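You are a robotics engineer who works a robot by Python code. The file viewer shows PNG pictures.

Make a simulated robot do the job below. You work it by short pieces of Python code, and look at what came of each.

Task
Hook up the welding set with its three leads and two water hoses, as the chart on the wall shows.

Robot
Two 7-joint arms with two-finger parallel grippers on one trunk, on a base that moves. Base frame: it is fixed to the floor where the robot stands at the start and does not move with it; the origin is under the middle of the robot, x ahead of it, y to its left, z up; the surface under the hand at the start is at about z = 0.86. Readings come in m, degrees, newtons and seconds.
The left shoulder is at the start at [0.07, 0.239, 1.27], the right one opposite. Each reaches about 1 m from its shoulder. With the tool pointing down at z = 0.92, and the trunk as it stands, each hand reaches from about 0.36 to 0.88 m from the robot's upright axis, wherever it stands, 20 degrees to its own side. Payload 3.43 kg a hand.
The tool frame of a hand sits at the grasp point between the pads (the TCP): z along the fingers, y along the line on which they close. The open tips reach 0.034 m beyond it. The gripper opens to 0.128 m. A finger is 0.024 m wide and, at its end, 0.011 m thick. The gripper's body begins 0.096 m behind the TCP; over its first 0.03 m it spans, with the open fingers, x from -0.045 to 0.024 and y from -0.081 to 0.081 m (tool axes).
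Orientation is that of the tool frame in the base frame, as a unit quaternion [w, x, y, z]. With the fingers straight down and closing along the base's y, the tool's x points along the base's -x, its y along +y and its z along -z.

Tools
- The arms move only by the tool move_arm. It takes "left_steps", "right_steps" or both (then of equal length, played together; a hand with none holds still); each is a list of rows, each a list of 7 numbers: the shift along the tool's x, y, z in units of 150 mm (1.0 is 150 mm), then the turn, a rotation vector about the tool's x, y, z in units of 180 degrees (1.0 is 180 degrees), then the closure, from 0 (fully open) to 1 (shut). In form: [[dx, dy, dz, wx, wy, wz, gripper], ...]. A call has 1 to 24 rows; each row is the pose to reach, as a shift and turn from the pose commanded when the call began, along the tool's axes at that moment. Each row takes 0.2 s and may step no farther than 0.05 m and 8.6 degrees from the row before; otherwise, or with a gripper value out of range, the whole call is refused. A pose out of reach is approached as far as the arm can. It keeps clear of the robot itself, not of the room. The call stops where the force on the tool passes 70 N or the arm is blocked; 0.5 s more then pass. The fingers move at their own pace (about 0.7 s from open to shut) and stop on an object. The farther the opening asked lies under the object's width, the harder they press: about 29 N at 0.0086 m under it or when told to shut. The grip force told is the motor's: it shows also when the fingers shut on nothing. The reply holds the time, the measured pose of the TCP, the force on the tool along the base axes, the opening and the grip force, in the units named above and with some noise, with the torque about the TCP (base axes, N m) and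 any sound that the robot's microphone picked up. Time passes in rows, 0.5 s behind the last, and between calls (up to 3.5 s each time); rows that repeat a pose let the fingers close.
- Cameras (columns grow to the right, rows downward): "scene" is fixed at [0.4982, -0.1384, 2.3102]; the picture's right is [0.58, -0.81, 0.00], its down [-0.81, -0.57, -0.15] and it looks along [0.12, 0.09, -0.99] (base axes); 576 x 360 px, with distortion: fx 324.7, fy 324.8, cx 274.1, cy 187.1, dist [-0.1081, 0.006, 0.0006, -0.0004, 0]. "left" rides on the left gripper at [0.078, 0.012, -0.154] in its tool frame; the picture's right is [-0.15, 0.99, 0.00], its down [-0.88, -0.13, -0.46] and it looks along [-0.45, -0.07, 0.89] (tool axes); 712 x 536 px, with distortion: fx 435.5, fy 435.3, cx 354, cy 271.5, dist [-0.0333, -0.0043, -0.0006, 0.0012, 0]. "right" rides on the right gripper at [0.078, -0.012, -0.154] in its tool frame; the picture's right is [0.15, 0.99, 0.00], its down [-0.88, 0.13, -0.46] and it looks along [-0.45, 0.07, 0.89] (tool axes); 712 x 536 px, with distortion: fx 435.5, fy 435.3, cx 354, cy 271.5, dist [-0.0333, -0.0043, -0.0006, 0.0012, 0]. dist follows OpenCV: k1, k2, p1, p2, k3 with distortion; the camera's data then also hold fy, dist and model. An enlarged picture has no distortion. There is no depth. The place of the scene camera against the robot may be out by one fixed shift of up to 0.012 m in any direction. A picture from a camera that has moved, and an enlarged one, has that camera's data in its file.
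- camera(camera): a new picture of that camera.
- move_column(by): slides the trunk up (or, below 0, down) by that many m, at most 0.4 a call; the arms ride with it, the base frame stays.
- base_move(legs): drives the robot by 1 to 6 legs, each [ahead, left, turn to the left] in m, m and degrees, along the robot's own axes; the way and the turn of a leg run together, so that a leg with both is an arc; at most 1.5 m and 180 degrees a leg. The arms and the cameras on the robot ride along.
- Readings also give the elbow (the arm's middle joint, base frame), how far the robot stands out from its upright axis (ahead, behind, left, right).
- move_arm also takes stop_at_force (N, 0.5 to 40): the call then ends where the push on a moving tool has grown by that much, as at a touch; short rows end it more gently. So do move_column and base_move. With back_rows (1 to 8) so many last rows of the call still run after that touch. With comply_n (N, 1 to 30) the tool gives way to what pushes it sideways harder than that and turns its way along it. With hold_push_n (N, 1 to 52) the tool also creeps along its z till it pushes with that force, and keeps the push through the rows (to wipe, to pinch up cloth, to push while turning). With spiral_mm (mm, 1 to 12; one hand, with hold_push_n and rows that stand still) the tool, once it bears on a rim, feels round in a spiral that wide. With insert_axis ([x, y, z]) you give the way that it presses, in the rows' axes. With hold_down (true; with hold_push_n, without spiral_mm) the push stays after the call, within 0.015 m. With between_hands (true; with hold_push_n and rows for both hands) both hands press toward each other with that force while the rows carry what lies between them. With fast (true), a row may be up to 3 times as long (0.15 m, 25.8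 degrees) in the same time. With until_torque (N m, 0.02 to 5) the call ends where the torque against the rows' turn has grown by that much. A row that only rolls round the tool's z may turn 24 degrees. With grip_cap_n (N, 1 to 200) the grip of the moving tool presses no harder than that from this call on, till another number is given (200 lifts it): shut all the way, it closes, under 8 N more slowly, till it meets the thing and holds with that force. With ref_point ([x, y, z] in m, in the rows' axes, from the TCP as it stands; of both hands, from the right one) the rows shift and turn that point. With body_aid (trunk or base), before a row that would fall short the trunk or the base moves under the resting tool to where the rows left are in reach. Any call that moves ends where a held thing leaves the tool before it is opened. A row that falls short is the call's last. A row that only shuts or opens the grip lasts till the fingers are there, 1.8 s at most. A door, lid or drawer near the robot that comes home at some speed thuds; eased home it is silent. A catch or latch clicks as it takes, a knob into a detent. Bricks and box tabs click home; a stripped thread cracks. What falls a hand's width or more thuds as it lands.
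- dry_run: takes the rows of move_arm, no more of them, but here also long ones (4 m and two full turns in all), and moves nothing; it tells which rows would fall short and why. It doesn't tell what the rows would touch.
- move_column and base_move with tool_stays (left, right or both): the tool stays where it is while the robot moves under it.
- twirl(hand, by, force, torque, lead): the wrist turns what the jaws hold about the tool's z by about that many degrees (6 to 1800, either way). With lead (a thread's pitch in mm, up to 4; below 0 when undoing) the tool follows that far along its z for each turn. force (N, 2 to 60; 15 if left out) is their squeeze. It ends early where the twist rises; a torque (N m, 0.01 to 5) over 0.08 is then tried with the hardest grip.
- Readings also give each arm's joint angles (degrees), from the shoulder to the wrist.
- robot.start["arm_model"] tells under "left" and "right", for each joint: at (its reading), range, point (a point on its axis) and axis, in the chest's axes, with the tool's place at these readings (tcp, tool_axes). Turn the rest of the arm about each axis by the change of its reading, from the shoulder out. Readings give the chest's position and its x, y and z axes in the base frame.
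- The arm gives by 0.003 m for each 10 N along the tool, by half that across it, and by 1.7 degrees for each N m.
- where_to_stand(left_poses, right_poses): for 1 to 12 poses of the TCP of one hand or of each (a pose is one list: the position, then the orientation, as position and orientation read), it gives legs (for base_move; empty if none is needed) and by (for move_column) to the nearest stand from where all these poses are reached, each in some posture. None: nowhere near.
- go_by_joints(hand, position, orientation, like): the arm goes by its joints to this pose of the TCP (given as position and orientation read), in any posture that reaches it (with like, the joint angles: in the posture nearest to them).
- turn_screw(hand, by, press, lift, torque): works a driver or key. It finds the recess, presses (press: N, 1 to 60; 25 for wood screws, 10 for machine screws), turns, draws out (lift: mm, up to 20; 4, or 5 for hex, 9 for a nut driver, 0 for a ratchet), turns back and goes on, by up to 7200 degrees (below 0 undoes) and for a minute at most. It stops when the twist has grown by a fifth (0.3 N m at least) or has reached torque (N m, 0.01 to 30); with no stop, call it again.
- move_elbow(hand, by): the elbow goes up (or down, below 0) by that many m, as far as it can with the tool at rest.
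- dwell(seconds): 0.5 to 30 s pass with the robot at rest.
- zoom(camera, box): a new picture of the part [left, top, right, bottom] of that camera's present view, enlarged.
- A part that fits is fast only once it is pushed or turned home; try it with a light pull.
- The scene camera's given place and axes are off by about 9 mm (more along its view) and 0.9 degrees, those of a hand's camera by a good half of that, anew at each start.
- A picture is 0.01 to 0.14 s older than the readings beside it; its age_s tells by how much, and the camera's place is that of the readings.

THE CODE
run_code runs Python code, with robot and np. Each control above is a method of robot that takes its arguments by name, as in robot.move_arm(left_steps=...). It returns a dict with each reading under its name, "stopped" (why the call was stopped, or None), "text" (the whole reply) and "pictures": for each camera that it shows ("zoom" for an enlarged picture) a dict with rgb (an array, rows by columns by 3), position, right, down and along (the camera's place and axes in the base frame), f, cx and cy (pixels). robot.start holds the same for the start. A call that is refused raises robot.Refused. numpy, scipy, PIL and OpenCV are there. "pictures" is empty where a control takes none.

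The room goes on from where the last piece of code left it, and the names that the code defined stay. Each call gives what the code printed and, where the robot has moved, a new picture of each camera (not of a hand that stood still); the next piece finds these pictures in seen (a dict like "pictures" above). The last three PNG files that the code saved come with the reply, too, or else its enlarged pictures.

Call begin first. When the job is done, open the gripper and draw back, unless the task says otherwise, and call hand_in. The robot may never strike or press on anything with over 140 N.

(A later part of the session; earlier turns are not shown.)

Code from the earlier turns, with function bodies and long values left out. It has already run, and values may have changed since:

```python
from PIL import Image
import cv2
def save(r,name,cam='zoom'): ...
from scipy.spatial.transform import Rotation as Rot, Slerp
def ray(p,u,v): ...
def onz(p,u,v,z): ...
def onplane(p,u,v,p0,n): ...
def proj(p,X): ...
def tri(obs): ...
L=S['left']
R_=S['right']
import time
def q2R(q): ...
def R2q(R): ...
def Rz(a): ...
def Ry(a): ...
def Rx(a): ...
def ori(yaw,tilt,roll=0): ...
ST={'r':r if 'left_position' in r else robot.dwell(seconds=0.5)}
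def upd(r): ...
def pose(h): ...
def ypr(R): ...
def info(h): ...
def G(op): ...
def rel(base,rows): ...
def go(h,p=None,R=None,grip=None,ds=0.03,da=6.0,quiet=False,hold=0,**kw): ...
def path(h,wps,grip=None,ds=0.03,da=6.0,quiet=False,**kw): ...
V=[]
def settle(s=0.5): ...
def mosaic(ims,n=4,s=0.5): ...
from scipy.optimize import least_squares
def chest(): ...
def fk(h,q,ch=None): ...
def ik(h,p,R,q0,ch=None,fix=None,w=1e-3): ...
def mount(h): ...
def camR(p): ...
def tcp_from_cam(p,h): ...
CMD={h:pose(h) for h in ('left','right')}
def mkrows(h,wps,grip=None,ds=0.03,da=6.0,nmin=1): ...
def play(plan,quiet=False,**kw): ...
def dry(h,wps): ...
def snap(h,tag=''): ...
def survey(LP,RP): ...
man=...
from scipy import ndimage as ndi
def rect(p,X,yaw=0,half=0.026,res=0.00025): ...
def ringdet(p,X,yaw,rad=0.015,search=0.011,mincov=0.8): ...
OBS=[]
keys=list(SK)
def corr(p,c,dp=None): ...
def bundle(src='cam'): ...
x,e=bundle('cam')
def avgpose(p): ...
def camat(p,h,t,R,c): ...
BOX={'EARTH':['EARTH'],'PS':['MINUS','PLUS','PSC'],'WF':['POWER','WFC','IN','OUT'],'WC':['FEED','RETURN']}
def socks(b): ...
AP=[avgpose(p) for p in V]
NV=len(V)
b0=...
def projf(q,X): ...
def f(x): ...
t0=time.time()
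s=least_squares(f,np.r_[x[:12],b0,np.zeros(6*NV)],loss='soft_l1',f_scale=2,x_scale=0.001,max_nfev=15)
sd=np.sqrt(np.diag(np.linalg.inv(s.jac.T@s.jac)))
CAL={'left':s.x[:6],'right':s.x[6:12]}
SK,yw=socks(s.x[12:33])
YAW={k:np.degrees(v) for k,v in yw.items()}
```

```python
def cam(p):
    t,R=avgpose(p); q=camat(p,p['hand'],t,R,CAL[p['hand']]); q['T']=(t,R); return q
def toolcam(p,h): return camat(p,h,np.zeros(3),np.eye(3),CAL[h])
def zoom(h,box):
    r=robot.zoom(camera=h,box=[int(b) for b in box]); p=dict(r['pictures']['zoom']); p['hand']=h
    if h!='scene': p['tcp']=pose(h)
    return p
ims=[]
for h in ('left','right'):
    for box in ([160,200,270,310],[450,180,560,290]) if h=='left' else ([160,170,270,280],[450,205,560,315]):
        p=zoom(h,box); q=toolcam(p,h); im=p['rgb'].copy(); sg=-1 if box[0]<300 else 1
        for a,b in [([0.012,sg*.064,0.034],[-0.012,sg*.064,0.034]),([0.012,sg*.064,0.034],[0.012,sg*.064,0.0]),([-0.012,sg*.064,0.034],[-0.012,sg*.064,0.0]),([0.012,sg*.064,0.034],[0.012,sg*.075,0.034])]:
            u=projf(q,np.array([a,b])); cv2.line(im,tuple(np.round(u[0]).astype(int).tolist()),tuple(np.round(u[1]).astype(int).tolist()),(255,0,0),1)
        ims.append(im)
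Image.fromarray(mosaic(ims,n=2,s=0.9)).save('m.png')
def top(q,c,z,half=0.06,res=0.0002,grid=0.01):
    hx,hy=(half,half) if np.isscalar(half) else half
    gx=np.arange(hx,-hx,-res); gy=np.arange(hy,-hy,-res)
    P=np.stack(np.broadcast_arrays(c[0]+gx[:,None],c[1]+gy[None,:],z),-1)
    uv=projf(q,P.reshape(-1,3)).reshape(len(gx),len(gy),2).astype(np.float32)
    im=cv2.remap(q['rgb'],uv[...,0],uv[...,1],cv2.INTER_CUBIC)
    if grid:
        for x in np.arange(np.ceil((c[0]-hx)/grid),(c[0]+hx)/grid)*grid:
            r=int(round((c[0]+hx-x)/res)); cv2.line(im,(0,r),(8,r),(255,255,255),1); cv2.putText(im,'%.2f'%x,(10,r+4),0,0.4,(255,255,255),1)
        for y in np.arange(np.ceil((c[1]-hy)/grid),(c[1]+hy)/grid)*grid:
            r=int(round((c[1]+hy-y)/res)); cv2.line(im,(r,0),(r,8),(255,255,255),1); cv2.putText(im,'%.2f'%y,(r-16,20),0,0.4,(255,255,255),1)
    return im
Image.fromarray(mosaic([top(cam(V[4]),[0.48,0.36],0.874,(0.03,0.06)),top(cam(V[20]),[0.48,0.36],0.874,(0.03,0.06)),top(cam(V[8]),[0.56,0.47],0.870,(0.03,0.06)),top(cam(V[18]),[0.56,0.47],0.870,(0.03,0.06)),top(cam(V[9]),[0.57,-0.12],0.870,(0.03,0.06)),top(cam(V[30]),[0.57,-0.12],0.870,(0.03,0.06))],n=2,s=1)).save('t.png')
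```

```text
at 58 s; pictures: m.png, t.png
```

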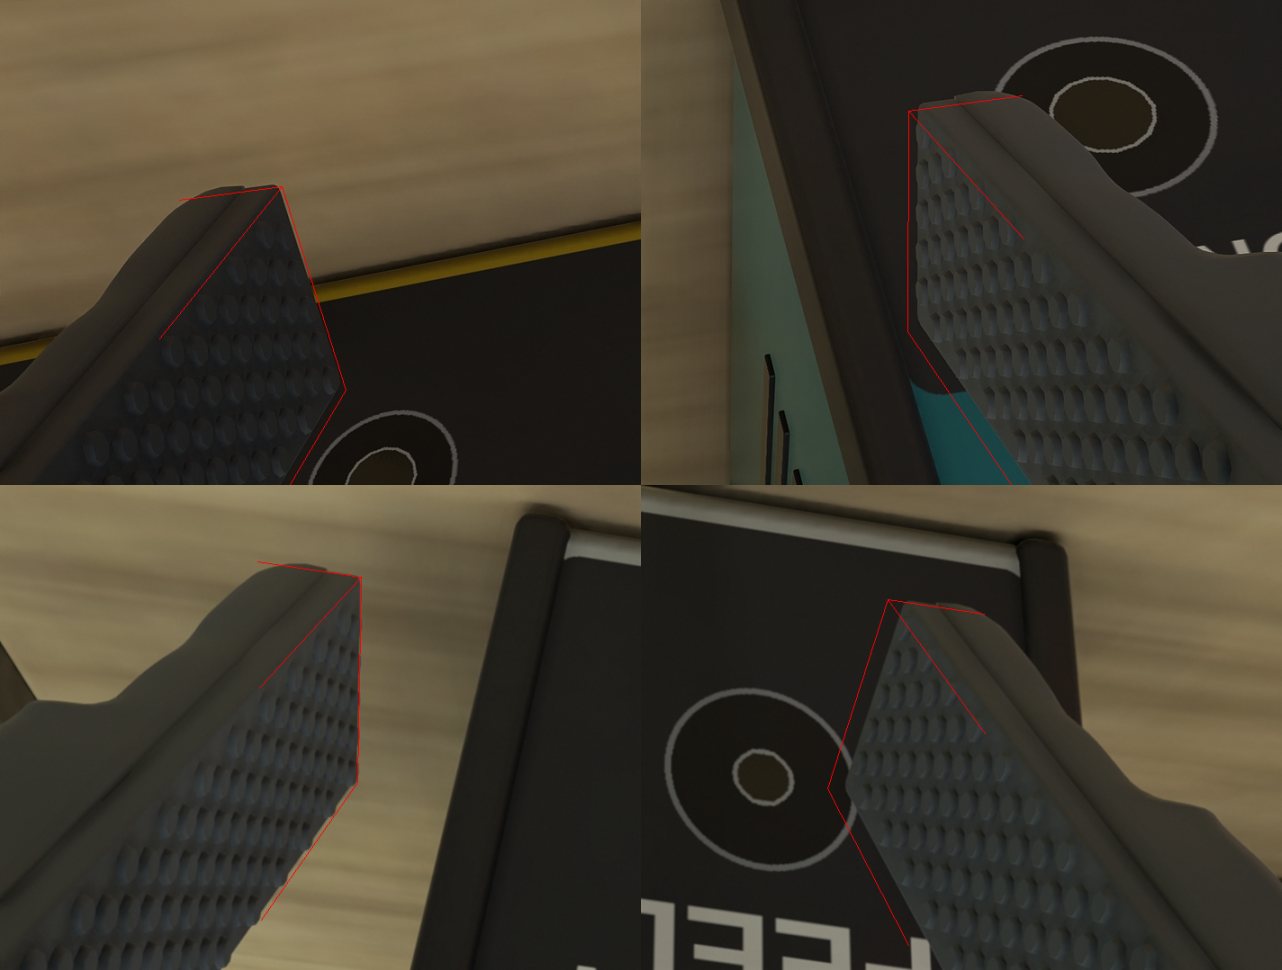

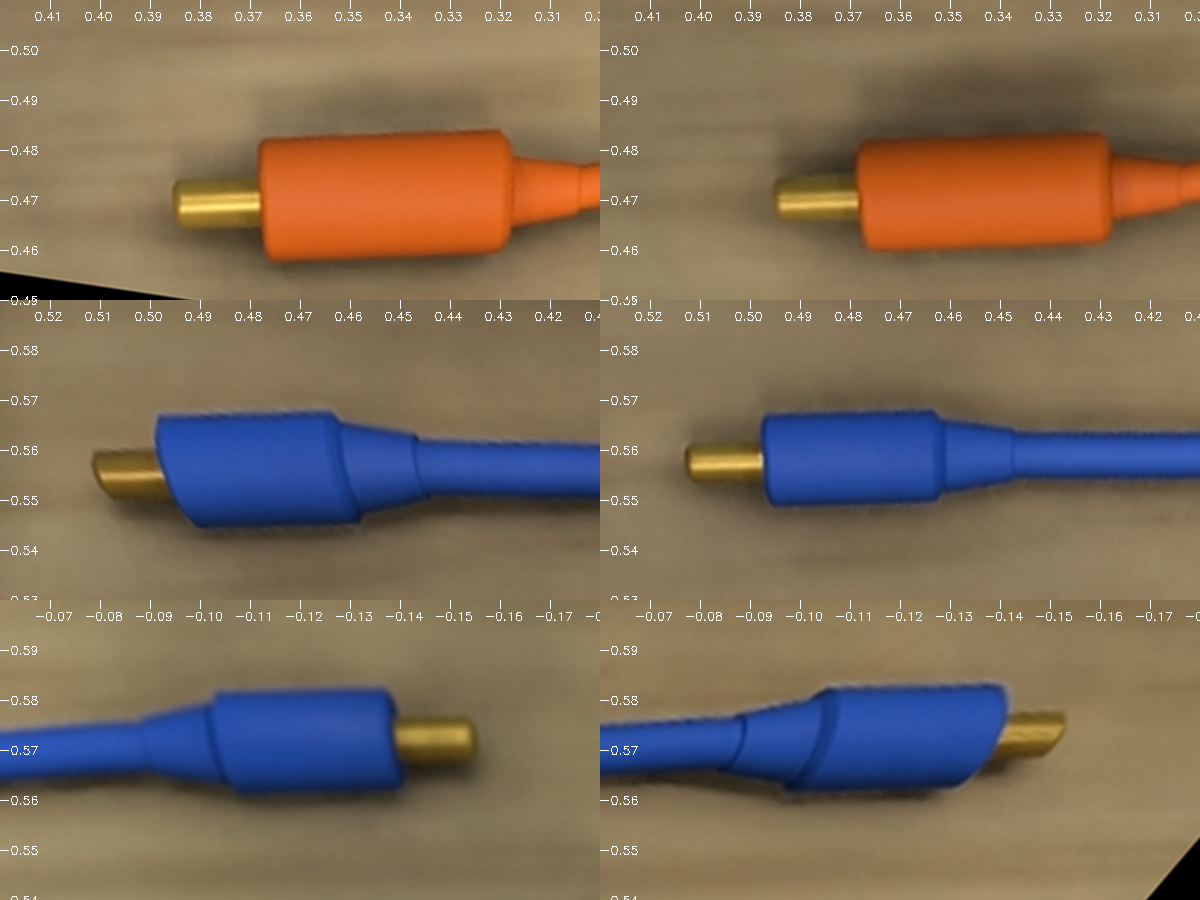

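```python
from scipy.optimize import minimize
for h,p in (('left',L),('right',R_)):
    p['hand']=h; p['tcp']=(np.array(robot.start[h+'_position']),q2R(robot.start[h+'_orientation']))
Lc,Rc_=cam(L),cam(R_)
DIM={'big':dict(r=0.011,l=0.050,pr=0.0045,pl=0.018),'hose':dict(r=0.008,l=0.036,pr=0.0035,pl=0.016),'ctl':dict(r=0.010,l=0.05,pr=0.006,pl=0.012)}
def parts(D):
    r,l,pr,pl=D['r'],D['l'],D['pr'],D['pl']
    return [[(0,r-0.001),(-0.001,r),(-l+0.002,r),(-l,r-0.002)],[(0,pr),(pl-0.001,pr),(pl,pr-0.001)],[(-l,0.006),(-l-0.014,0.0045)]]
TH=np.linspace(0,2*np.pi,28,endpoint=False)
def hulls(q,F,d,D):
    a=np.cross(d,[0.3,0.2,0.9]);a/=np.linalg.norm(a);b=np.cross(d,a); c=np.cos(TH)[:,None]*a+np.sin(TH)[:,None]*b
    return [cv2.convexHull(projf(q,np.concatenate([F+s*d+r*c for s,r in pt])).astype(np.float32))[:,0] for pt in parts(D)]
def inside(H,P,m=0):
    E=np.roll(H,-1,0)-H; Ln=np.linalg.norm(E,axis=1)+1e-9; N=np.stack([E[:,1],-E[:,0]],1)/Ln[:,None]
    if ((H.mean(0)-H)*N).sum(1).mean()>0: N=-N
    return (((P[:,None]-H[None])*N[None]).sum(2)<m).all(1)
def contour(Hs,n=(120,50)):
    Ps=[];Ns=[]
    for j,nn in enumerate(n):
        H=Hs[j]; Hc=np.vstack([H,H[:1]]); s=np.r_[0,np.cumsum(np.linalg.norm(np.diff(Hc,axis=0),axis=1))]
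        t=(np.arange(nn)+.5)/nn*s[-1]; P=np.stack([np.interp(t,s,Hc[:,0]),np.interp(t,s,Hc[:,1])],1)
        k=np.searchsorted(s,t)-1; E=Hc[k+1]-Hc[k]; N=np.stack([E[:,1],-E[:,0]],1); N/=np.linalg.norm(N,axis=1)[:,None]+1e-9
        ok=np.ones(nn,bool)
        for jj,H2 in enumerate(Hs):
            if jj!=j: ok&=~inside(H2,P)
        Ps.append(P[ok]);Ns.append(N[ok])
    return np.vstack(Ps),np.vstack(Ns)
def feat(rgb,sig):
    f=rgb.astype(np.float32)+8; lg=np.log(f); m=lg.mean(2,keepdims=True)
    return cv2.GaussianBlur(np.concatenate([(lg-m)*2.0,m*0.6],2),(0,0),sig)
def samp(Fe,P):
    return np.stack([ndi.map_coordinates(Fe[...,c],[P[:,1],P[:,0]],order=1,mode='nearest') for c in range(Fe.shape[2])],1)
def score(q,Fe,sig,F,d,D,occ=()):
    P,N=contour(hulls(q,F,d,D)); g=np.linalg.norm(samp(Fe,P+N*sig)-samp(Fe,P-N*sig),axis=1)
    g=np.sqrt(g+0.01); ok=np.ones(len(P),bool)
    for H in occ: ok&=~inside(H,P,2)
    return g[ok].mean() if ok.sum()>10 else 0
def dirv(yaw,pitch=0): return np.array([np.cos(np.radians(yaw))*np.cos(np.radians(pitch)),np.sin(np.radians(yaw))*np.cos(np.radians(pitch)),np.sin(np.radians(pitch))])
def fitgen(qs,fun,x0,step,sigs=(0.003,0.0012,0.0005),occ=None):
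    x=np.array(x0,float); step=np.array(step,float)
    for sm in sigs:
        F=fun(x)[0]; sg=[max(0.8,sm*q['f']/np.linalg.norm(F-q['position'])) for q in qs]; Fe=[feat(q['rgb'],s) for q,s in zip(qs,sg)]
        def c(u):
            F,d,D=fun(x+u*step); return -sum(score(q,fe,s,F,d,D,occ[j] if occ else ()) for j,(q,fe,s) in enumerate(zip(qs,Fe,sg)))
        n=len(x); s=minimize(c,np.zeros(n),method='Nelder-Mead',options=dict(initial_simplex=np.vstack([np.zeros(n),np.eye(n)*sm/0.002]),xatol=0.02,fatol=1e-4,maxfev=150*n))
        x=x+s.x*step
    return x,-s.fun/len(qs)
def overlay(q,F,d,D,size=350,marks=()):
    Hs=hulls(q,F,d,D); A=np.vstack(Hs); c=(A.min(0)+A.max(0))/2; w=(A.max(0)-A.min(0)).max()*0.75; k=size/(2*w)
    M=np.array([[k,0,size/2-k*c[0]],[0,k,size/2-k*c[1]]]); im=cv2.warpAffine(q['rgb'],M,(size,size),flags=cv2.INTER_CUBIC)
    im=np.clip(255*(im/255.)**0.7,0,255).astype(np.uint8)
    for p in contour(Hs,(70,30))[0]: cv2.circle(im,tuple(np.round(k*p+M[:,2]).astype(int).tolist()),1,(0,255,0),-1)
    return im
TZ=0.861
def fittable(qs,F,yaw,D,**kw):
    x,s=fitgen(qs,lambda x:(np.array([x[0],x[1],TZ+D['r']]),dirv(x[2]),D),[F[0],F[1],yaw],[0.002,0.002,3],**kw)
    return np.array([x[0],x[1],TZ+D['r']]),x[2],s
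ims=[]
for nm,qs,F,yaw,D in [('orangeL',[cam(V[i]) for i in (4,0,18,20,22,24)],[0.47,0.368,0.872],92,DIM['big']),('blueL',[cam(V[i]) for i in (4,8,14,18,20,24)],[0.558,0.497,0.869],91,DIM['hose'])]:
    fun=lambda x:(x[:3],dirv(x[3],x[4]),dict(r=x[5],l=x[6],pr=x[7],pl=x[8]))
    x,s=fitgen(qs,fun,F+[yaw,0,D['r'],D['l'],D['pr'],D['pl']],[.002,.002,.002,3,3,.001,.002,.001,.002],sigs=(0.0012,0.0005,0.0005)); print(nm,x,s)
    ims+=[overlay(q,*fun(x),size=240) for q in qs]
Image.fromarray(mosaic(ims,n=6,s=1)).save('m.png')
print('PS top corners',tri([(cam(V[0]),456,313),(cam(V[2]),426,207)]),tri([(cam(V[0]),431,335),(cam(V[2]),408,228)]),tri([(cam(V[0]),218,365),(cam(V[2]),236,258)]))
print('PS bottom corners',onz(cam(V[0]),417,157,TZ),onz(cam(V[0]),220,194,TZ))
print('WF top',tri([(cam(V[1]),208,332),(cam(V[3]),238,237)]),tri([(cam(V[1]),234,347),(cam(V[3]),260,254)]))
print('WC top',tri([(cam(V[1]),86,257),(cam(V[3]),149,153)]),tri([(cam(V[1]),74,272),(cam(V[3]),132,170)]))
print('EB',onz(cam(V[8]),397,224,TZ),onz(cam(V[8]),506,191,TZ),tri([(cam(V[8]),413,341),(cam(V[2]),445,177)]))
for n,q,u,v in [('black R front',Rc_,130,71),('black R rear',Rc_,170,75),('black L front',Lc,419,98),('grey near front',Lc,566,16),('grey near rear',Lc,565,52),('grey far',Lc,551,403),('table front',Lc,0,77),('table front',Lc,400,2),('table left',Lc,598,0),('table far corner',Lc,573,410)]:
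    print(n,onz(q,u,v,TZ+(0.01 if 'table' not in n else 0)))
```

```text
orangeL [ 0.4727  0.3679  0.8695 92.7766  1.4298  0.0108  0.0499  0.0041  0.0177] 0.8031460444132487
blueL [ 0.559   0.4974  0.8665 92.2313  0.7612  0.0078  0.0361  0.0032  0.0157] 0.8979902267456055
PS top corners (array([0.6001, 0.3504, 1.0671]), [0.89, 0.89]) (array([0.6223, 0.3307, 1.0701]), [0.34, 0.34]) (array([0.6355, 0.1437, 1.0683]), [0.02, 0.02])
PS bottom corners [0.5876 0.3501 0.861 ] [0.6004 0.1227 0.861 ]
WF top (array([ 0.7079, -0.2424,  1.0374]), [0.17, 0.17]) (array([ 0.7337, -0.2194,  1.0364]), [0.25, 0.25])
WC top (array([ 0.5905, -0.3091,  1.0554]), [1.45, 1.45]) (array([ 0.6196, -0.3323,  1.0496]), [0.11, 0.11])
EB [0.6484 0.3868 0.861 ] [0.6238 0.4667 0.861 ] (array([0.6463, 0.3877, 0.9584]), [1.79, 1.79])
black R front [ 0.3492 -0.3231  0.871 ]
black R rear [ 0.3466 -0.2716  0.871 ]
black L front [0.349  0.3422 0.871 ]
grey near front [0.276  0.5335 0.871 ]
grey near rear [0.3178 0.5345 0.871 ]
grey far [0.9253 0.5515 0.871 ]
table front [ 0.2351 -0.2271  0.861 ]
table front [0.2324 0.3287 0.861 ]
table left [0.2625 0.5774 0.861 ]
table far corner [0.9605 0.6004 0.861 ]
at 58 s; pictures: m.png
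```

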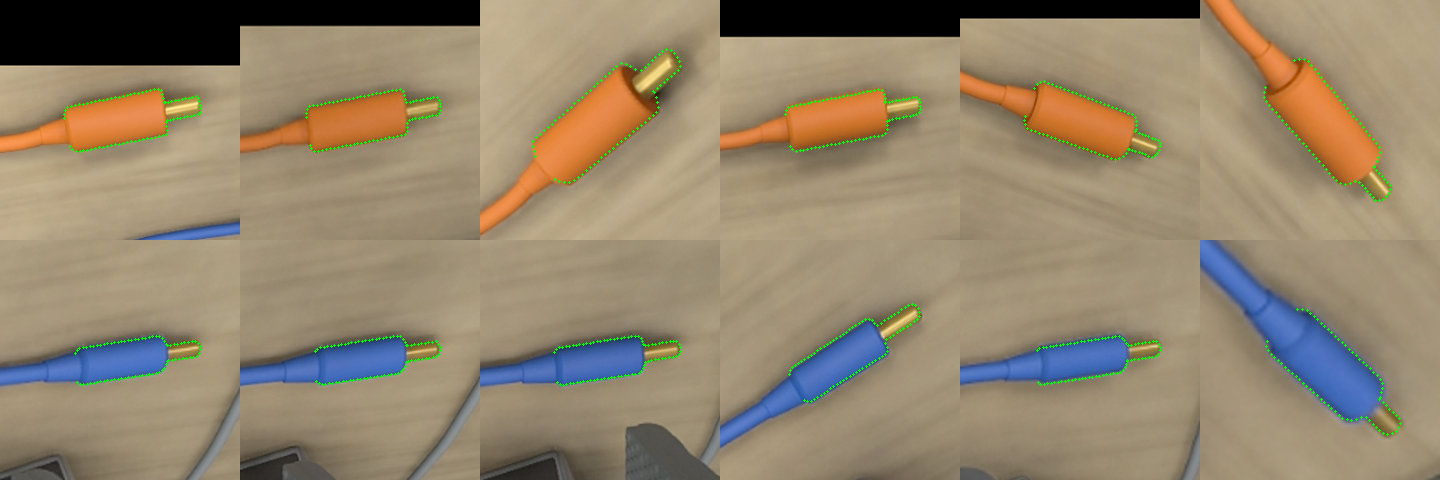

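```python
DIM['big'].update(pr=0.0043); DIM['hose'].update(pr=0.0033); TZ=0.8585
def zg(D,t,c=0.0015):
    t=np.radians(t); return (0.034*np.cos(t)+0.012*np.sin(t)+c-D['r'])/np.cos(t)
def grasp_pose(F,yaw,D,t=25,back=None,c=0.0015,roll=0):
    back=D['l']/2 if back is None else back
    R=ori(yaw,t,roll); g=np.array([F[0],F[1],TZ+D['r']])-back*dirv(yaw)
    return g-R[:,2]*zg(D,t,c),R
def turnpath(p0,p1,a0,a1,step=30):
    a0=np.array(a0,float);a1=np.array(a1,float); n=max(1,int(np.ceil(np.abs(a1-a0).max()/step)))
    return [(np.array(p0)+(np.array(p1)-np.array(p0))*i/n,ori(*(a0+(a1-a0)*i/n))) for i in range(1,n+1)]
def look(h):
    settle(0.5); return cam(snap(h))
go('left',[0.47,0.30,1.12],ori(0,12))
p,R=grasp_pose([0.349,-0.323],-87,DIM['big'])
wps=[([0.44,-0.40,1.02],ori(0,25))]+turnpath([0.44,-0.40,1.02],p+[0,0,0.07],[0,25],[-87,25])
dry('right',wps)
r=path('right',wps,grip=G(0.06))
q=look('right')
F,yaw,s=fittable([q],[0.349,-0.323],-87,DIM['big']); print(F,yaw,s)
Image.fromarray(overlay(q,F,dirv(yaw),DIM['big'])).save('o.png')
```

```text
left p [0.4708 0.3    1.1194] yaw/tilt/roll [ 0.26 11.93 -0.26] F [-0.1, -0.2, -0.3] open 0.1279 gf 0.0 q [99.7, 69.2, -115.7, 122.3, -106.4, 67.1, -123.2] elb [0.1993, 0.5402, 1.4501]
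every row is in reach
right p [ 0.3466 -0.2846  0.9667] yaw/tilt/roll [-87.15  25.    -0.13] F [0.7, 0.3, -0.2] open 0.0599 gf 0.2 q [52.4, 31.2, -90.9, 122.7, -128.7, 115.2, -1.3] elb [0.3229, -0.5231, 1.2015]
[ 0.3483 -0.3228  0.8695] -90.33872236885465 0.5400652885437012
at 66 s; pictures: scene, right, left, o.png
```

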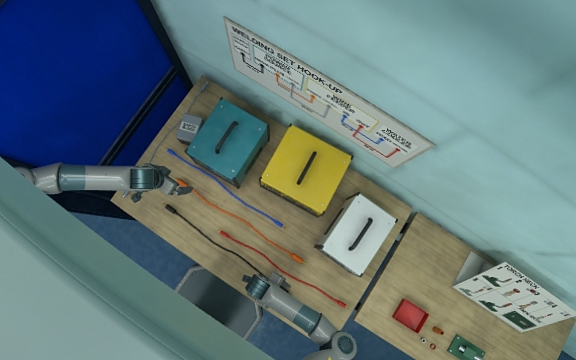

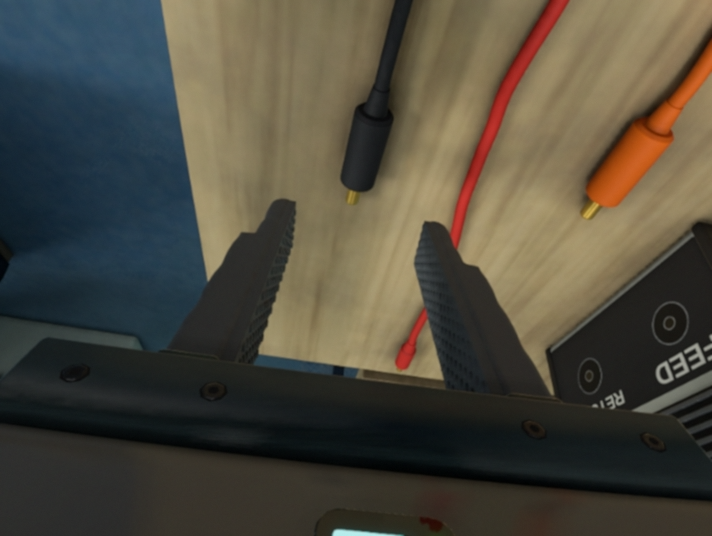

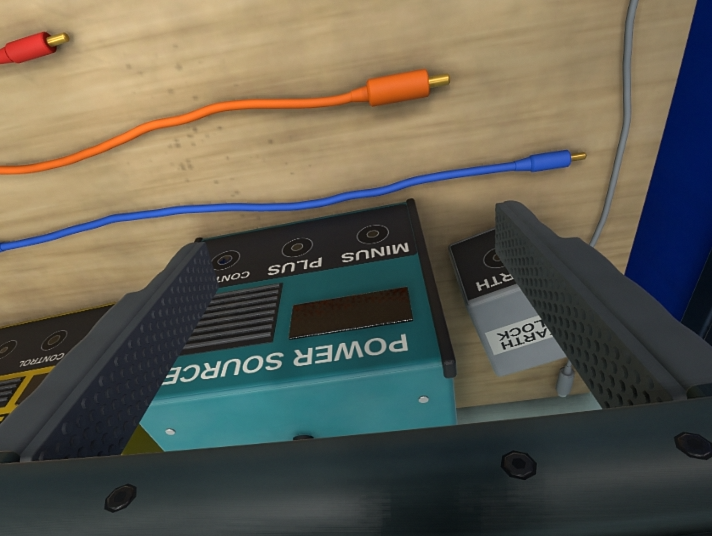

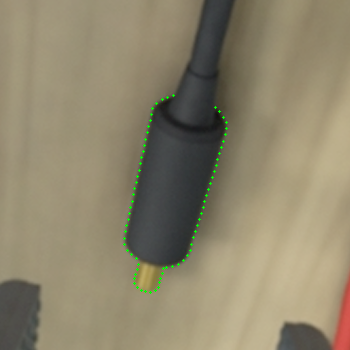

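```python
def lowest(t,R): return min((t+R@np.array([x,y,0.034]))[2] for x in(-.012,.012) for y in(-.02,.02))
def resync(h,n=1):
    q=look(h); CMD[h]=q['T']; return q
p,R=grasp_pose(F,yaw,DIM['big'])
go('right',p+[0,0,0.012],R,grip=G(0.045),hold=1)
q=look('right'); print(q['T'][0]-CMD['right'][0])
r=go('right',p+[0,0,-0.008],R,ds=0.002,stop_at_force=2.5)
q=resync('right'); print('lowest',lowest(*q['T']),ST['r']['right_mean force'])
```

```text
right p [ 0.3489 -0.2858  0.9075] yaw/tilt/roll [-90.08  25.4   -0.4 ] F [-0.6, -0.2, 0.0] open 0.0449 gf 0.1 q [56.1, 29.4, -102.7, 114.6, -128.4, 103.2, 3.2] elb [0.3372, -0.5124, 1.212]
[ 0.0004 -0.0013 -0.0008]
  >> ["stopped in row 8 (right hand): the force on the tool changed by as much as was asked; the commanded pose now lies on the row's line, as far along as the tool got"]
right p [ 0.3484 -0.2844  0.8961] yaw/tilt/roll [-90.08  25.4   -0.4 ] F [0.6, -0.6, -0.6] open 0.0449 gf 0.1 q [55.4, 29.1, -103.2, 113.1, -129.4, 102.1, 2.7] elb [0.3367, -0.5072, 1.2082]
lowest 0.8596352176238196 [0.01, 0.54, 0.02]
at 70 s; pictures: scene, right
```

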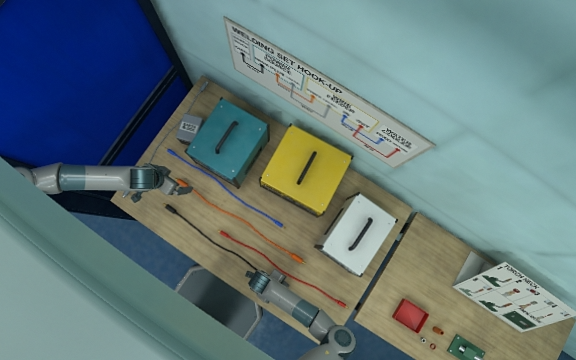

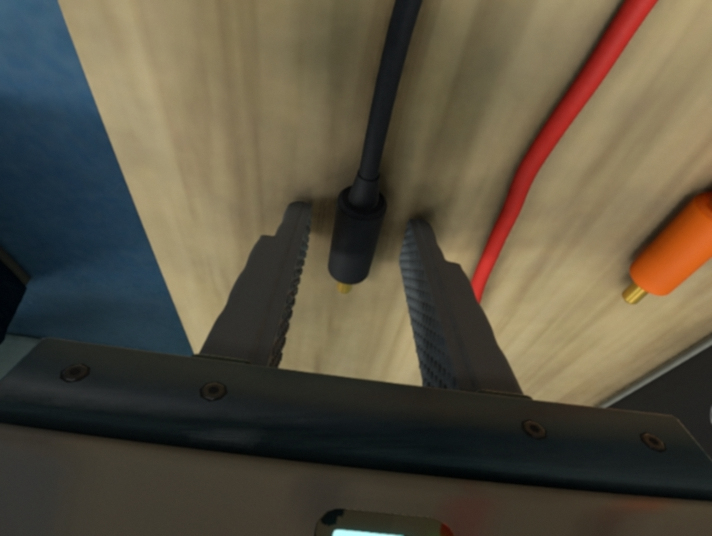

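```python
TZ=0.859
def grip(h,g,n=2,quiet=False,**kw):
    p,R=CMD[h]; return play({h:[(p,R,g)]*n},quiet,**kw)
def up(h,dz,**kw): return go(h,CMD[h][0]+[0,0,dz],**kw)
up('right',0.001,quiet=True)
grip('right',1.0,4)
q0=look('right')
up('right',0.03,ds=0.01)
q=look('right')
def fingers(q,op):
    Hs=[]
    for s in(-1,1):
        P=np.array([[x,s*(op/2+y),z] for x in(-.0125,.0125) for y in(0,.02) for z in(-.09,.034)]); Hs.append(cv2.convexHull(projf(q,P).astype(np.float32))[:,0])
    return Hs
def zoomat(h,Xt,half=70):
    u=projf(toolcam(V[0] if h=='left' else V[1],h),Xt)[0]; return zoom(h,[u[0]-half*4/3,u[1]-half,u[0]+half*4/3,u[1]+half])
p=zoomat('right',[0,0,0.03],85); save(p,'z.png')
t,R=q0['T']; Ft=R.T@(F-t); dt=R.T@dirv(yaw); print(Ft,dt)
tc=toolcam(p,'right'); Image.fromarray(overlay(tc,Ft,dt,DIM['big'],500)).save('o.png')
```

```text
right p [ 0.3494 -0.2861  0.8982] yaw/tilt/roll [-90.08  25.4   -0.4 ] F [-0.3, -0.1, -0.3] open 0.0194 gf 29.5 q [55.4, 29.1, -103.2, 113.2, -129.3, 102.1, 2.7] elb [0.3378, -0.5096, 1.2074]
right p [ 0.3476 -0.2863  0.9269] yaw/tilt/roll [-90.08  25.4   -0.4 ] F [0.3, 0.3, -0.7] open 0.0194 gf 28.8 q [59.9, 29.5, -105.1, 117.1, -125.2, 102.7, 5.7] elb [0.3533, -0.5133, 1.2325]
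[-0.0209 -0.0013  0.0404] [-0.904  -0.0022  0.4276]
at 75 s; pictures: scene, right, z.png, o.png
```

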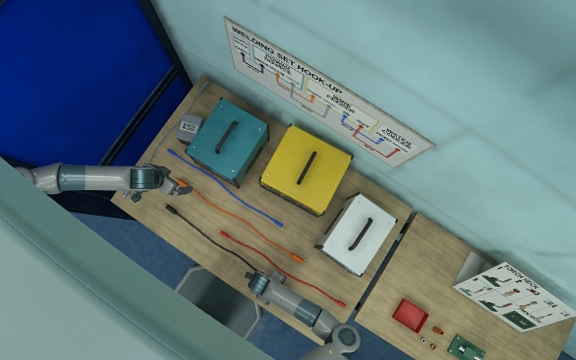

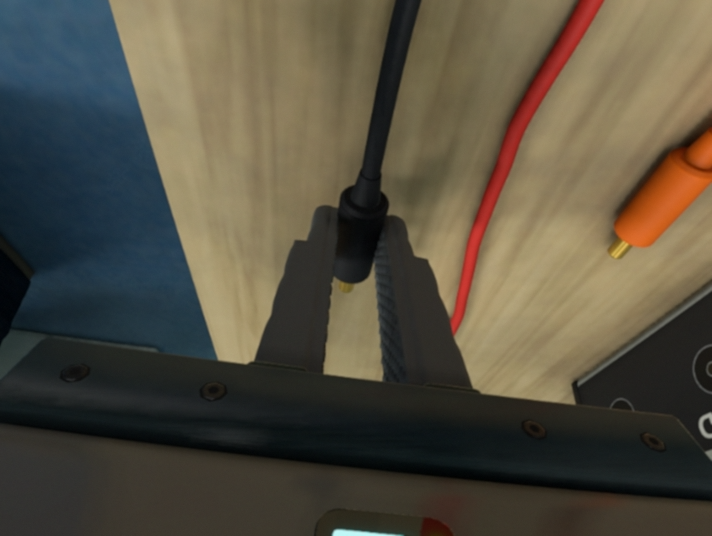

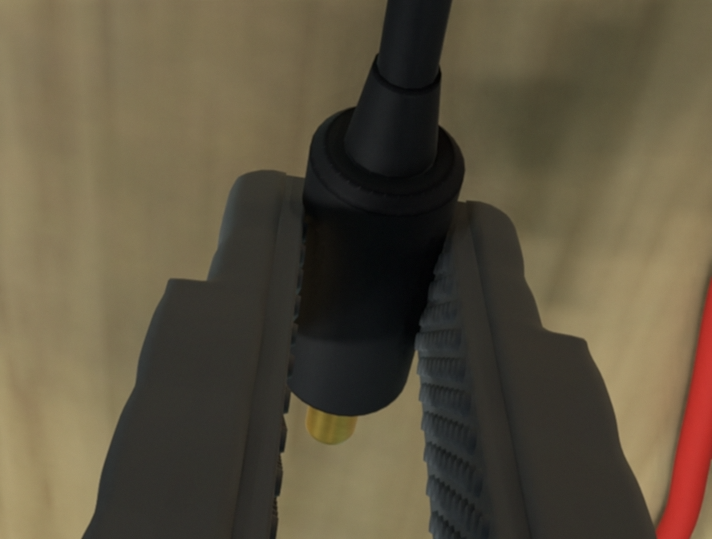

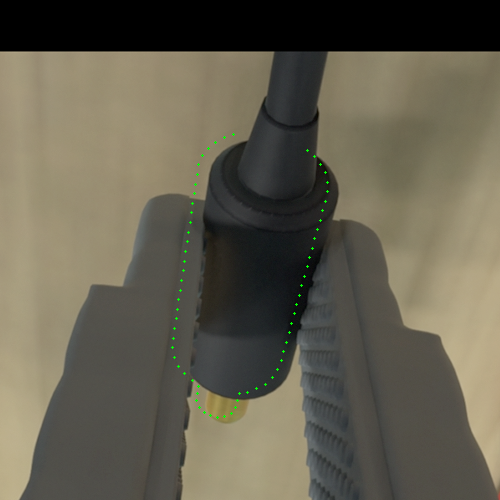

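```python
p0,R=CMD['right']
go('right',[0.28,p0[1]+0.008,p0[2]],ds=0.015,quiet=True)
up('right',-0.029,ds=0.008,hold=1)
grip('right',G(0.05),3)
up('right',0.05,ds=0.02)
```

```text
right p [ 0.2788 -0.2793  0.8978] yaw/tilt/roll [-90.31  25.16  -0.1 ] F [-0.4, -0.6, -0.6] open 0.0194 gf 29.3 q [59.0, 26.0, -115.3, 121.7, -127.9, 99.8, 18.2] elb [0.3548, -0.4911, 1.2185]
right p [ 0.279  -0.279   0.8979] yaw/tilt/roll [-90.29  25.24  -0.18] F [-0.5, 0.1, 0.3] open 0.0504 gf 0.0 q [59.0, 26.0, -115.3, 121.6, -127.8, 99.8, 18.2] elb [0.3548, -0.4911, 1.2185]
right p [ 0.2793 -0.2785  0.9482] yaw/tilt/roll [-90.31  25.16  -0.1 ] F [-0.7, 0.9, 0.4] open 0.0504 gf 0.0 q [65.2, 25.7, -116.2, 127.9, -121.8, 101.0, 22.5] elb [0.3749, -0.4901, 1.2552]
at 80 s; pictures: scene, right
```

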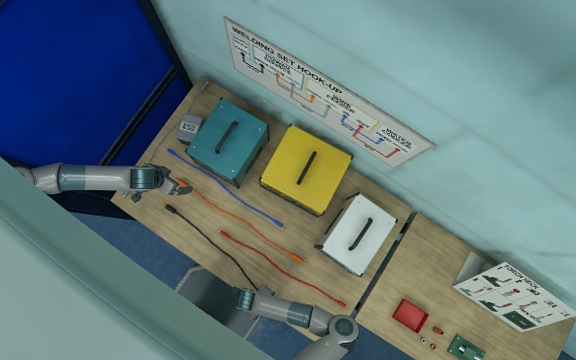

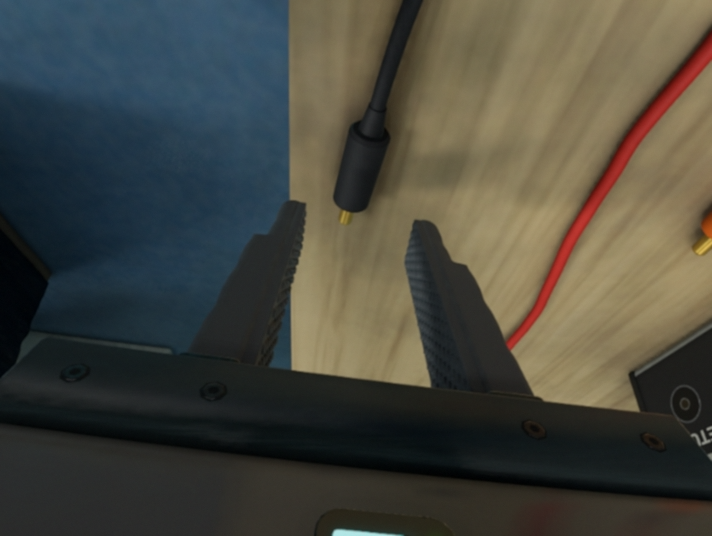

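```python
a=onz(cam(V[23]),36*2*1.0+0,7*2,TZ+0.008)
q23=cam(V[23]); F0=onz(q23,68,13,TZ+0.008); F1=onz(q23,125,16,TZ+0.008); print(F0,F1)
F,yaw,s=fittable([q23,cam(V[25])],F0,-90,DIM['hose']); print(F,yaw,s)
def hover(h,F,yaw,D,t=25,dz=0.05,op=0.05,via=None,back=None,name='o.png',roll=0):
    p,R=grasp_pose(F,yaw,D,t,back,roll=roll); p0,Ra=CMD[h]; a0=ypr(Ra)
    if via is not None: a0[0]=via
    r=path(h,turnpath(p0,p+[0,0,dz],a0,[yaw,t,roll]),grip=G(op))
    q=look(h); F2,y2,s=fittable([q],F,yaw,D); print('plug',F2,round(y2,1),round(s,2))
    Image.fromarray(overlay(q,F2,dirv(y2),D)).save(name)
    return F2,y2
F,yaw=hover('right',F,yaw,DIM['hose'])
```

```text
[ 0.445  -0.5627  0.867 ] [ 0.4441 -0.5292  0.867 ]
[ 0.4441 -0.5623  0.867 ] -85.70205998519715 0.6188149452209473
right p [ 0.438  -0.5321  0.9466] yaw/tilt/roll [-86.1   24.78   0.39] F [0.2, 0.6, 0.2] open 0.0504 gf 0.0 q [79.6, 54.3, -122.4, 109.5, -125.5, 76.7, -24.2] elb [0.2854, -0.661, 1.3668]
plug [ 0.4442 -0.5613  0.867 ] -85.9 0.78
at 83 s; pictures: scene, right, o.png
```

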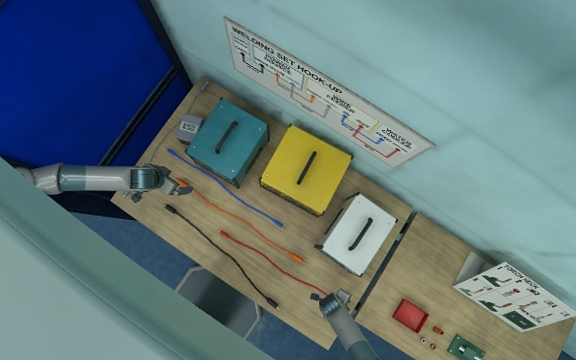

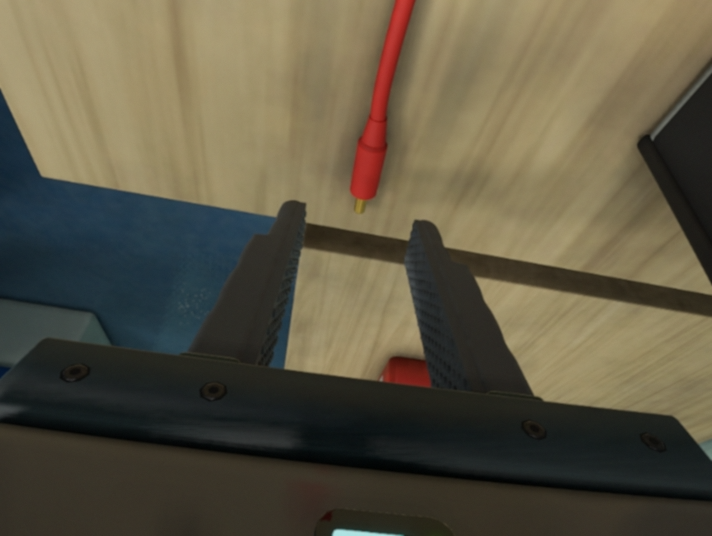

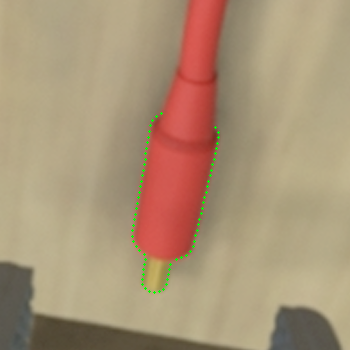

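```python
HELD={}
def inhand(h,D=None,name='o.png',free=False):
    H=HELD[h]; D=H['D']; p=zoomat(h,(H['F']-H['d']*D['l']*0.4),80); tc=toolcam(p,h)
    d0=H['d0']; C=H['C']; a0=np.degrees(np.arctan2(d0[2],-d0[0])); s0=(H['F0']-C)@d0
    def fun(x):
        a=np.radians(a0+x[1]); d=np.array([-np.cos(a),np.radians(x[3]),np.sin(a)]); d/=np.linalg.norm(d)
        n=np.array([np.sin(a),0,np.cos(a)])
        return C+[0,x[2],0]+d*(s0+x[0])+(n*x[4] if free else 0),d,D
    occ=[fingers(tc,ST['r'][h+'_opening']+0.001)]
    x0=list(H.get('x',[0,0,0,0]))[:4]+([0] if free else [])
    x,s=fitgen([tc],fun,x0,[.002,3,.001,2]+([.002] if free else []),sigs=(0.0012,0.0005,0.00025),occ=occ)
    H['F'],H['d'],_=fun(x); H['x']=x
    print('in hand: slide mm %.1f pitch down %.1f y mm %.1f yaw %.1f'%(x[0]*1e3,x[1],x[2]*1e3,x[3]),x[4:]*1e3,'score %.2f'%s,H['F'],H['d'])
    Image.fromarray(overlay(tc,H['F'],H['d'],D,450)).save(name)
def pick(h,F,yaw,D,t=25,back=None,op=0.04,lift=0.03,roll=0):
    p,R=grasp_pose(F,yaw,D,t,back,roll=roll)
    go(h,p+[0,0,0.008],R,grip=G(op),hold=1,ds=0.015,quiet=True)
    r=go(h,p+[0,0,-0.005],R,ds=0.002,stop_at_force=2.5,quiet=True)
    q=resync(h); print('lowest',round(lowest(*q['T']),4))
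    if lowest(*q['T'])>TZ+0.0035: print('NOT DOWN'); return False
    up(h,0.0008,quiet=True)
    q=look(h); F2,y2,s=fittable([q],F,yaw,D,sigs=(0.0012,0.0005)); print('plug',F2,round(y2,1),round(s,2))
    t_,Rq=q['T']; Ft=Rq.T@(F2-t_); dt=Rq.T@dirv(y2); Ft[1]=0; dt[1]=0; dt/=np.linalg.norm(dt)
    C=Ft+dt*(0.003-Ft[0])/dt[0]
    HELD[h]=dict(F=Ft,d=dt,F0=Ft.copy(),d0=dt.copy(),C=C,D=D)
    grip(h,1.0,4)
    up(h,lift,ds=0.01,quiet=True); settle()
    inhand(h); return True
pick('right',F,yaw,DIM['hose'])
```

```text
>> ["stopped in row 7 (right hand): the force on the tool changed by as much as was asked; the commanded pose now lies on the row's line, as far along as the tool got"]
lowest 0.8596
plug [ 0.4451 -0.561   0.867 ] -85.8 0.83
right p [ 0.4393 -0.5315  0.8966] yaw/tilt/roll [-86.06  24.93   0.21] F [-0.4, 0.3, -0.6] open 0.0138 gf 28.9 q [74.0, 51.3, -122.3, 103.6, -128.2, 72.8, -23.1] elb [0.2937, -0.6475, 1.338]
in hand: slide mm 0.8 pitch down 1.2 y mm 0.8 yaw -0.5 [] score 0.80 [-0.0157  0.0006  0.0393] [-0.8984 -0.0086  0.4391]
at 90 s; pictures: scene, right, o.png
```

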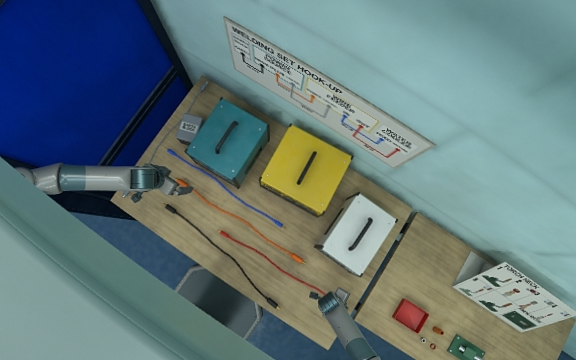

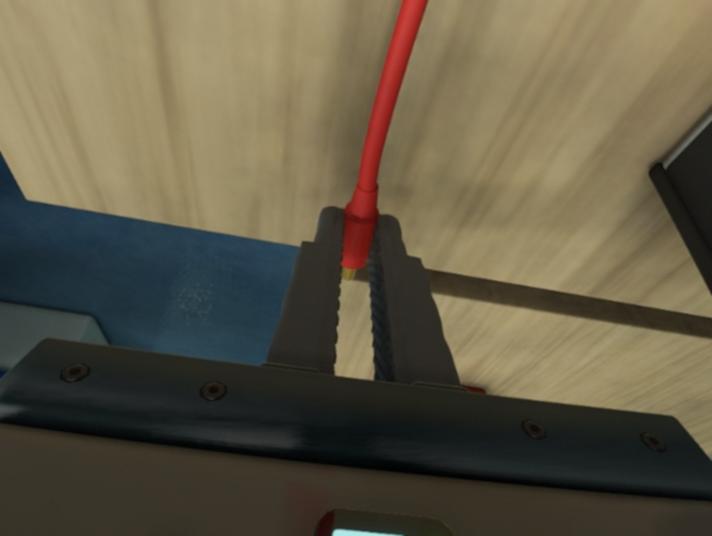

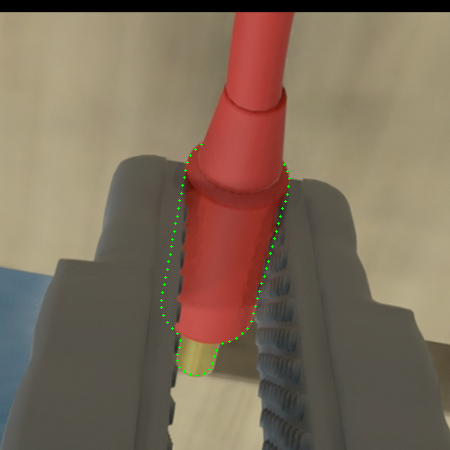

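```python
r=path('right',[([0.43,-0.62,0.98],ori(-86,25)),([0.42,-0.71,1.02],ori(-70,25))],ds=0.02)
a=snap('scene'); Image.fromarray(a['rgb']).save('s1.png')
def plug_target(h,k,gap,roll=0,off=(0,0)):
    H=HELD[h]; n=dirv(YAW[k]); t=np.degrees(np.arctan2(H['d'][2],-H['d'][0]))
    R=ori(YAW[k],t,roll); lat=dirv(YAW[k]+90)
    tip=H['F']+H['d']*H['D']['pl']
    return SK[k]-n*gap+lat*off[0]+np.array([0,0,off[1]])-R@tip,R
p,R=plug_target('right','RETURN',0.035); print(p,ypr(R))
r=path('right',[([0.46,-0.66,1.0],ori(-35,25)),([0.49,-0.57,0.97],ori(-5,25)),(p,R)],ds=0.02,da=5)
```

```text
right p [ 0.4199 -0.7089  1.0198] yaw/tilt/roll [-70.11  25.09  -0.17] F [-0.8, 1.1, -0.5] open 0.0138 gf 29.4 q [89.2, 79.2, -122.3, 109.2, -128.7, 67.7, -64.4] elb [0.1268, -0.7478, 1.4147]
[ 0.4949 -0.4455  0.9393] [-0.78 26.05  0.  ]
right p [ 0.4936 -0.4442  0.9403] yaw/tilt/roll [-1.15 25.9   0.38] F [0.2, -0.2, 0.2] open 0.0138 gf 28.8 q [73.2, 59.4, -117.5, 114.5, -150.5, 50.5, -94.2] elb [0.2475, -0.6847, 1.3502]
at 98 s; pictures: scene, right, s1.png
```

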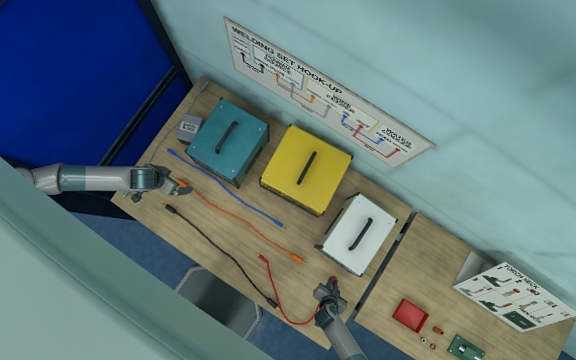

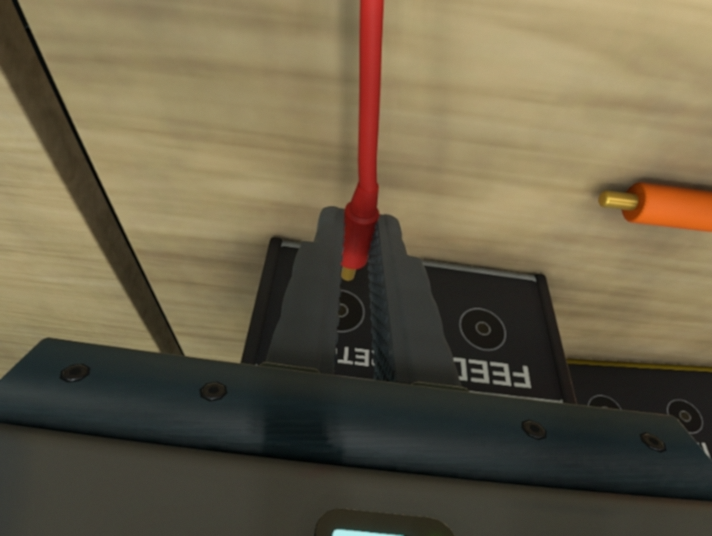

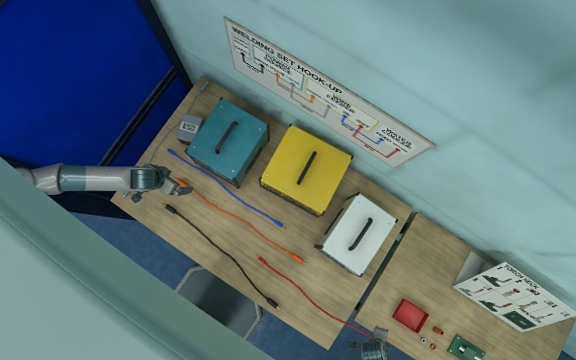

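```python
INR={k:0.0042 for k in ('IN','OUT','FEED','RETURN')}; INR.update({k:0.0053 for k in('EARTH','MINUS','PLUS','POWER')}); INR.update(PSC=0.007,WFC=0.007)
def sockfit(h,k,name='k.png',skip=()):
    settle(0.5); base=V[0] if h=='left' else V[1]
    t,R=pose(h); u=projf(camat(base,h,t,R,CAL[h]),SK[k])[0]
    p=zoom(h,[max(0,u[0]-190),max(0,u[1]-150),min(712,u[0]+190),min(536,u[1]+135)]); q=cam(p); tc=toolcam(p,h)
    occ=fingers(tc,ST['r'][h+'_opening'])
    if HELD.get(h): occ+=hulls(tc,HELD[h]['F'],HELD[h]['d'],HELD[h]['D'])
    g=p['rgb'].astype(np.float32).mean(2); rg=ndi.gaussian_filter(g,1.2)-ndi.gaussian_filter(g,4)
    ks=[kk for kk in [b for b in BOX.values() if k in b][0] if kk not in skip]; th=np.linspace(0,2*np.pi,60,endpoint=False)
    e1=dirv(YAW[k]+90); U=np.cos(th)[:,None]*e1+np.sin(th)[:,None]*np.array([0,0,1.])
    Cs=np.concatenate([np.tile(SK[kk],(60,1)) for kk in ks for r in(0,1)]); Us=np.tile(U,(2*len(ks),1)); rs=np.concatenate([np.full(60,r) for kk in ks for r in(0.0147,INR[kk])]); inner=rs<0.01
    def vis(P):
        uv=projf(q,P); ok=(uv[:,0]>8)&(uv[:,0]<g.shape[1]-8)&(uv[:,1]>8)&(uv[:,1]<g.shape[0]-8)
        for H in occ: ok&=~inside(H,uv,6)
        return ok
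    best=(-1e9,None); ok=vis(Cs+Us*rs[:,None])
    for a in np.arange(-.004,.0041,.0004):
        for b in np.arange(-.004,.0041,.0004):
            d=a*e1+[0,0,b]; uv=projf(q,(Cs+Us*rs[:,None]+d)[ok]); s=np.clip(ndi.map_coordinates(rg,[uv[:,1],uv[:,0]],order=1),-3,6).mean()
            if s>best[0]: best=(s,d)
    x=np.r_[best[1],0]
    for it in range(3):
        rr=rs+inner*x[3]; ok=vis(Cs+Us*rr[:,None]+x[:3]); dr=np.arange(-.0012,.00121,.00005)
        P=Cs[:,None]+x[:3]+Us[:,None]*(rr[:,None]+dr)[...,None]; uv=projf(q,P.reshape(-1,3)).reshape(len(Cs),-1,2)
        pr=ndi.map_coordinates(rg,[uv[...,1],uv[...,0]],order=1); j=pr.argmax(1); ok&=(j>2)&(j<len(dr)-3)&(pr.max(1)>1.5)
        m=uv[np.arange(len(j)),j]; N=uv[:,-1]-uv[:,0]; Tn=projf(q,Cs+x[:3]+Us*rr[:,None]+np.cross(dirv(YAW[k]),Us)*0.0005)-projf(q,Cs+x[:3]+Us*rr[:,None]); N=np.stack([Tn[:,1],-Tn[:,0]],1); N/=np.linalg.norm(N,axis=1)[:,None]
        s=least_squares(lambda x:np.r_[(((projf(q,Cs+x[:3]+Us*(rs+inner*x[3])[:,None])-m)*N).sum(1)/1.5)[ok],x[:3]/0.001,x[3]/0.001],x,loss='soft_l1',x_scale=0.001); x=s.x
    im=np.clip(255*(p['rgb']/255.)**0.6,0,255).astype(np.uint8)
    for a in projf(q,Cs+x[:3]+Us*(rs+inner*x[3])[:,None])[ok][::2]: cv2.circle(im,tuple(np.round(a).astype(int).tolist()),1,(0,255,0),-1)
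    t,R=q['T']; St=R.T@(SK[k]+x[:3]-t); out=None
    print('socket shift mm',np.round(x*1e3,1),'pts',ok.sum(),'inner',(ok&inner).sum())
    if HELD.get(h):
        H=HELD[h]; tip=H['F']+H['d']*H['D']['pl']; w=R@(St-tip); out=np.array([w@dirv(YAW[k]),w@e1,w[2]]); dw=R@H['d']
        print('tip->socket mm (along,left,up)',np.round(out*1e3,1),'plug yaw err %.1f pitch %.1f'%(np.degrees(np.arctan2(dw[1],dw[0]))-YAW[k],np.degrees(np.arcsin(dw[2]))))
        for a in contour(hulls(tc,H['F'],H['d'],H['D']),(70,30))[0]: cv2.circle(im,tuple(np.round(a).astype(int).tolist()),1,(255,255,0),-1)
    Image.fromarray(im).save(name); return out
inhand('right')
w=sockfit('right','RETURN')
```

```text
in hand: slide mm 0.6 pitch down 0.3 y mm 0.8 yaw -0.2 [] score 0.89 [-0.0157  0.0007  0.0389] [-0.9048 -0.0041  0.4258]
socket shift mm [-0.2  0.7  0.1  0.1] pts 175 inner 89
tip->socket mm (along,left,up) [35.7 -0.2 -0.5] plug yaw err -0.4 pitch 0.7
at 99 s; pictures: scene, o.png, k.png
```

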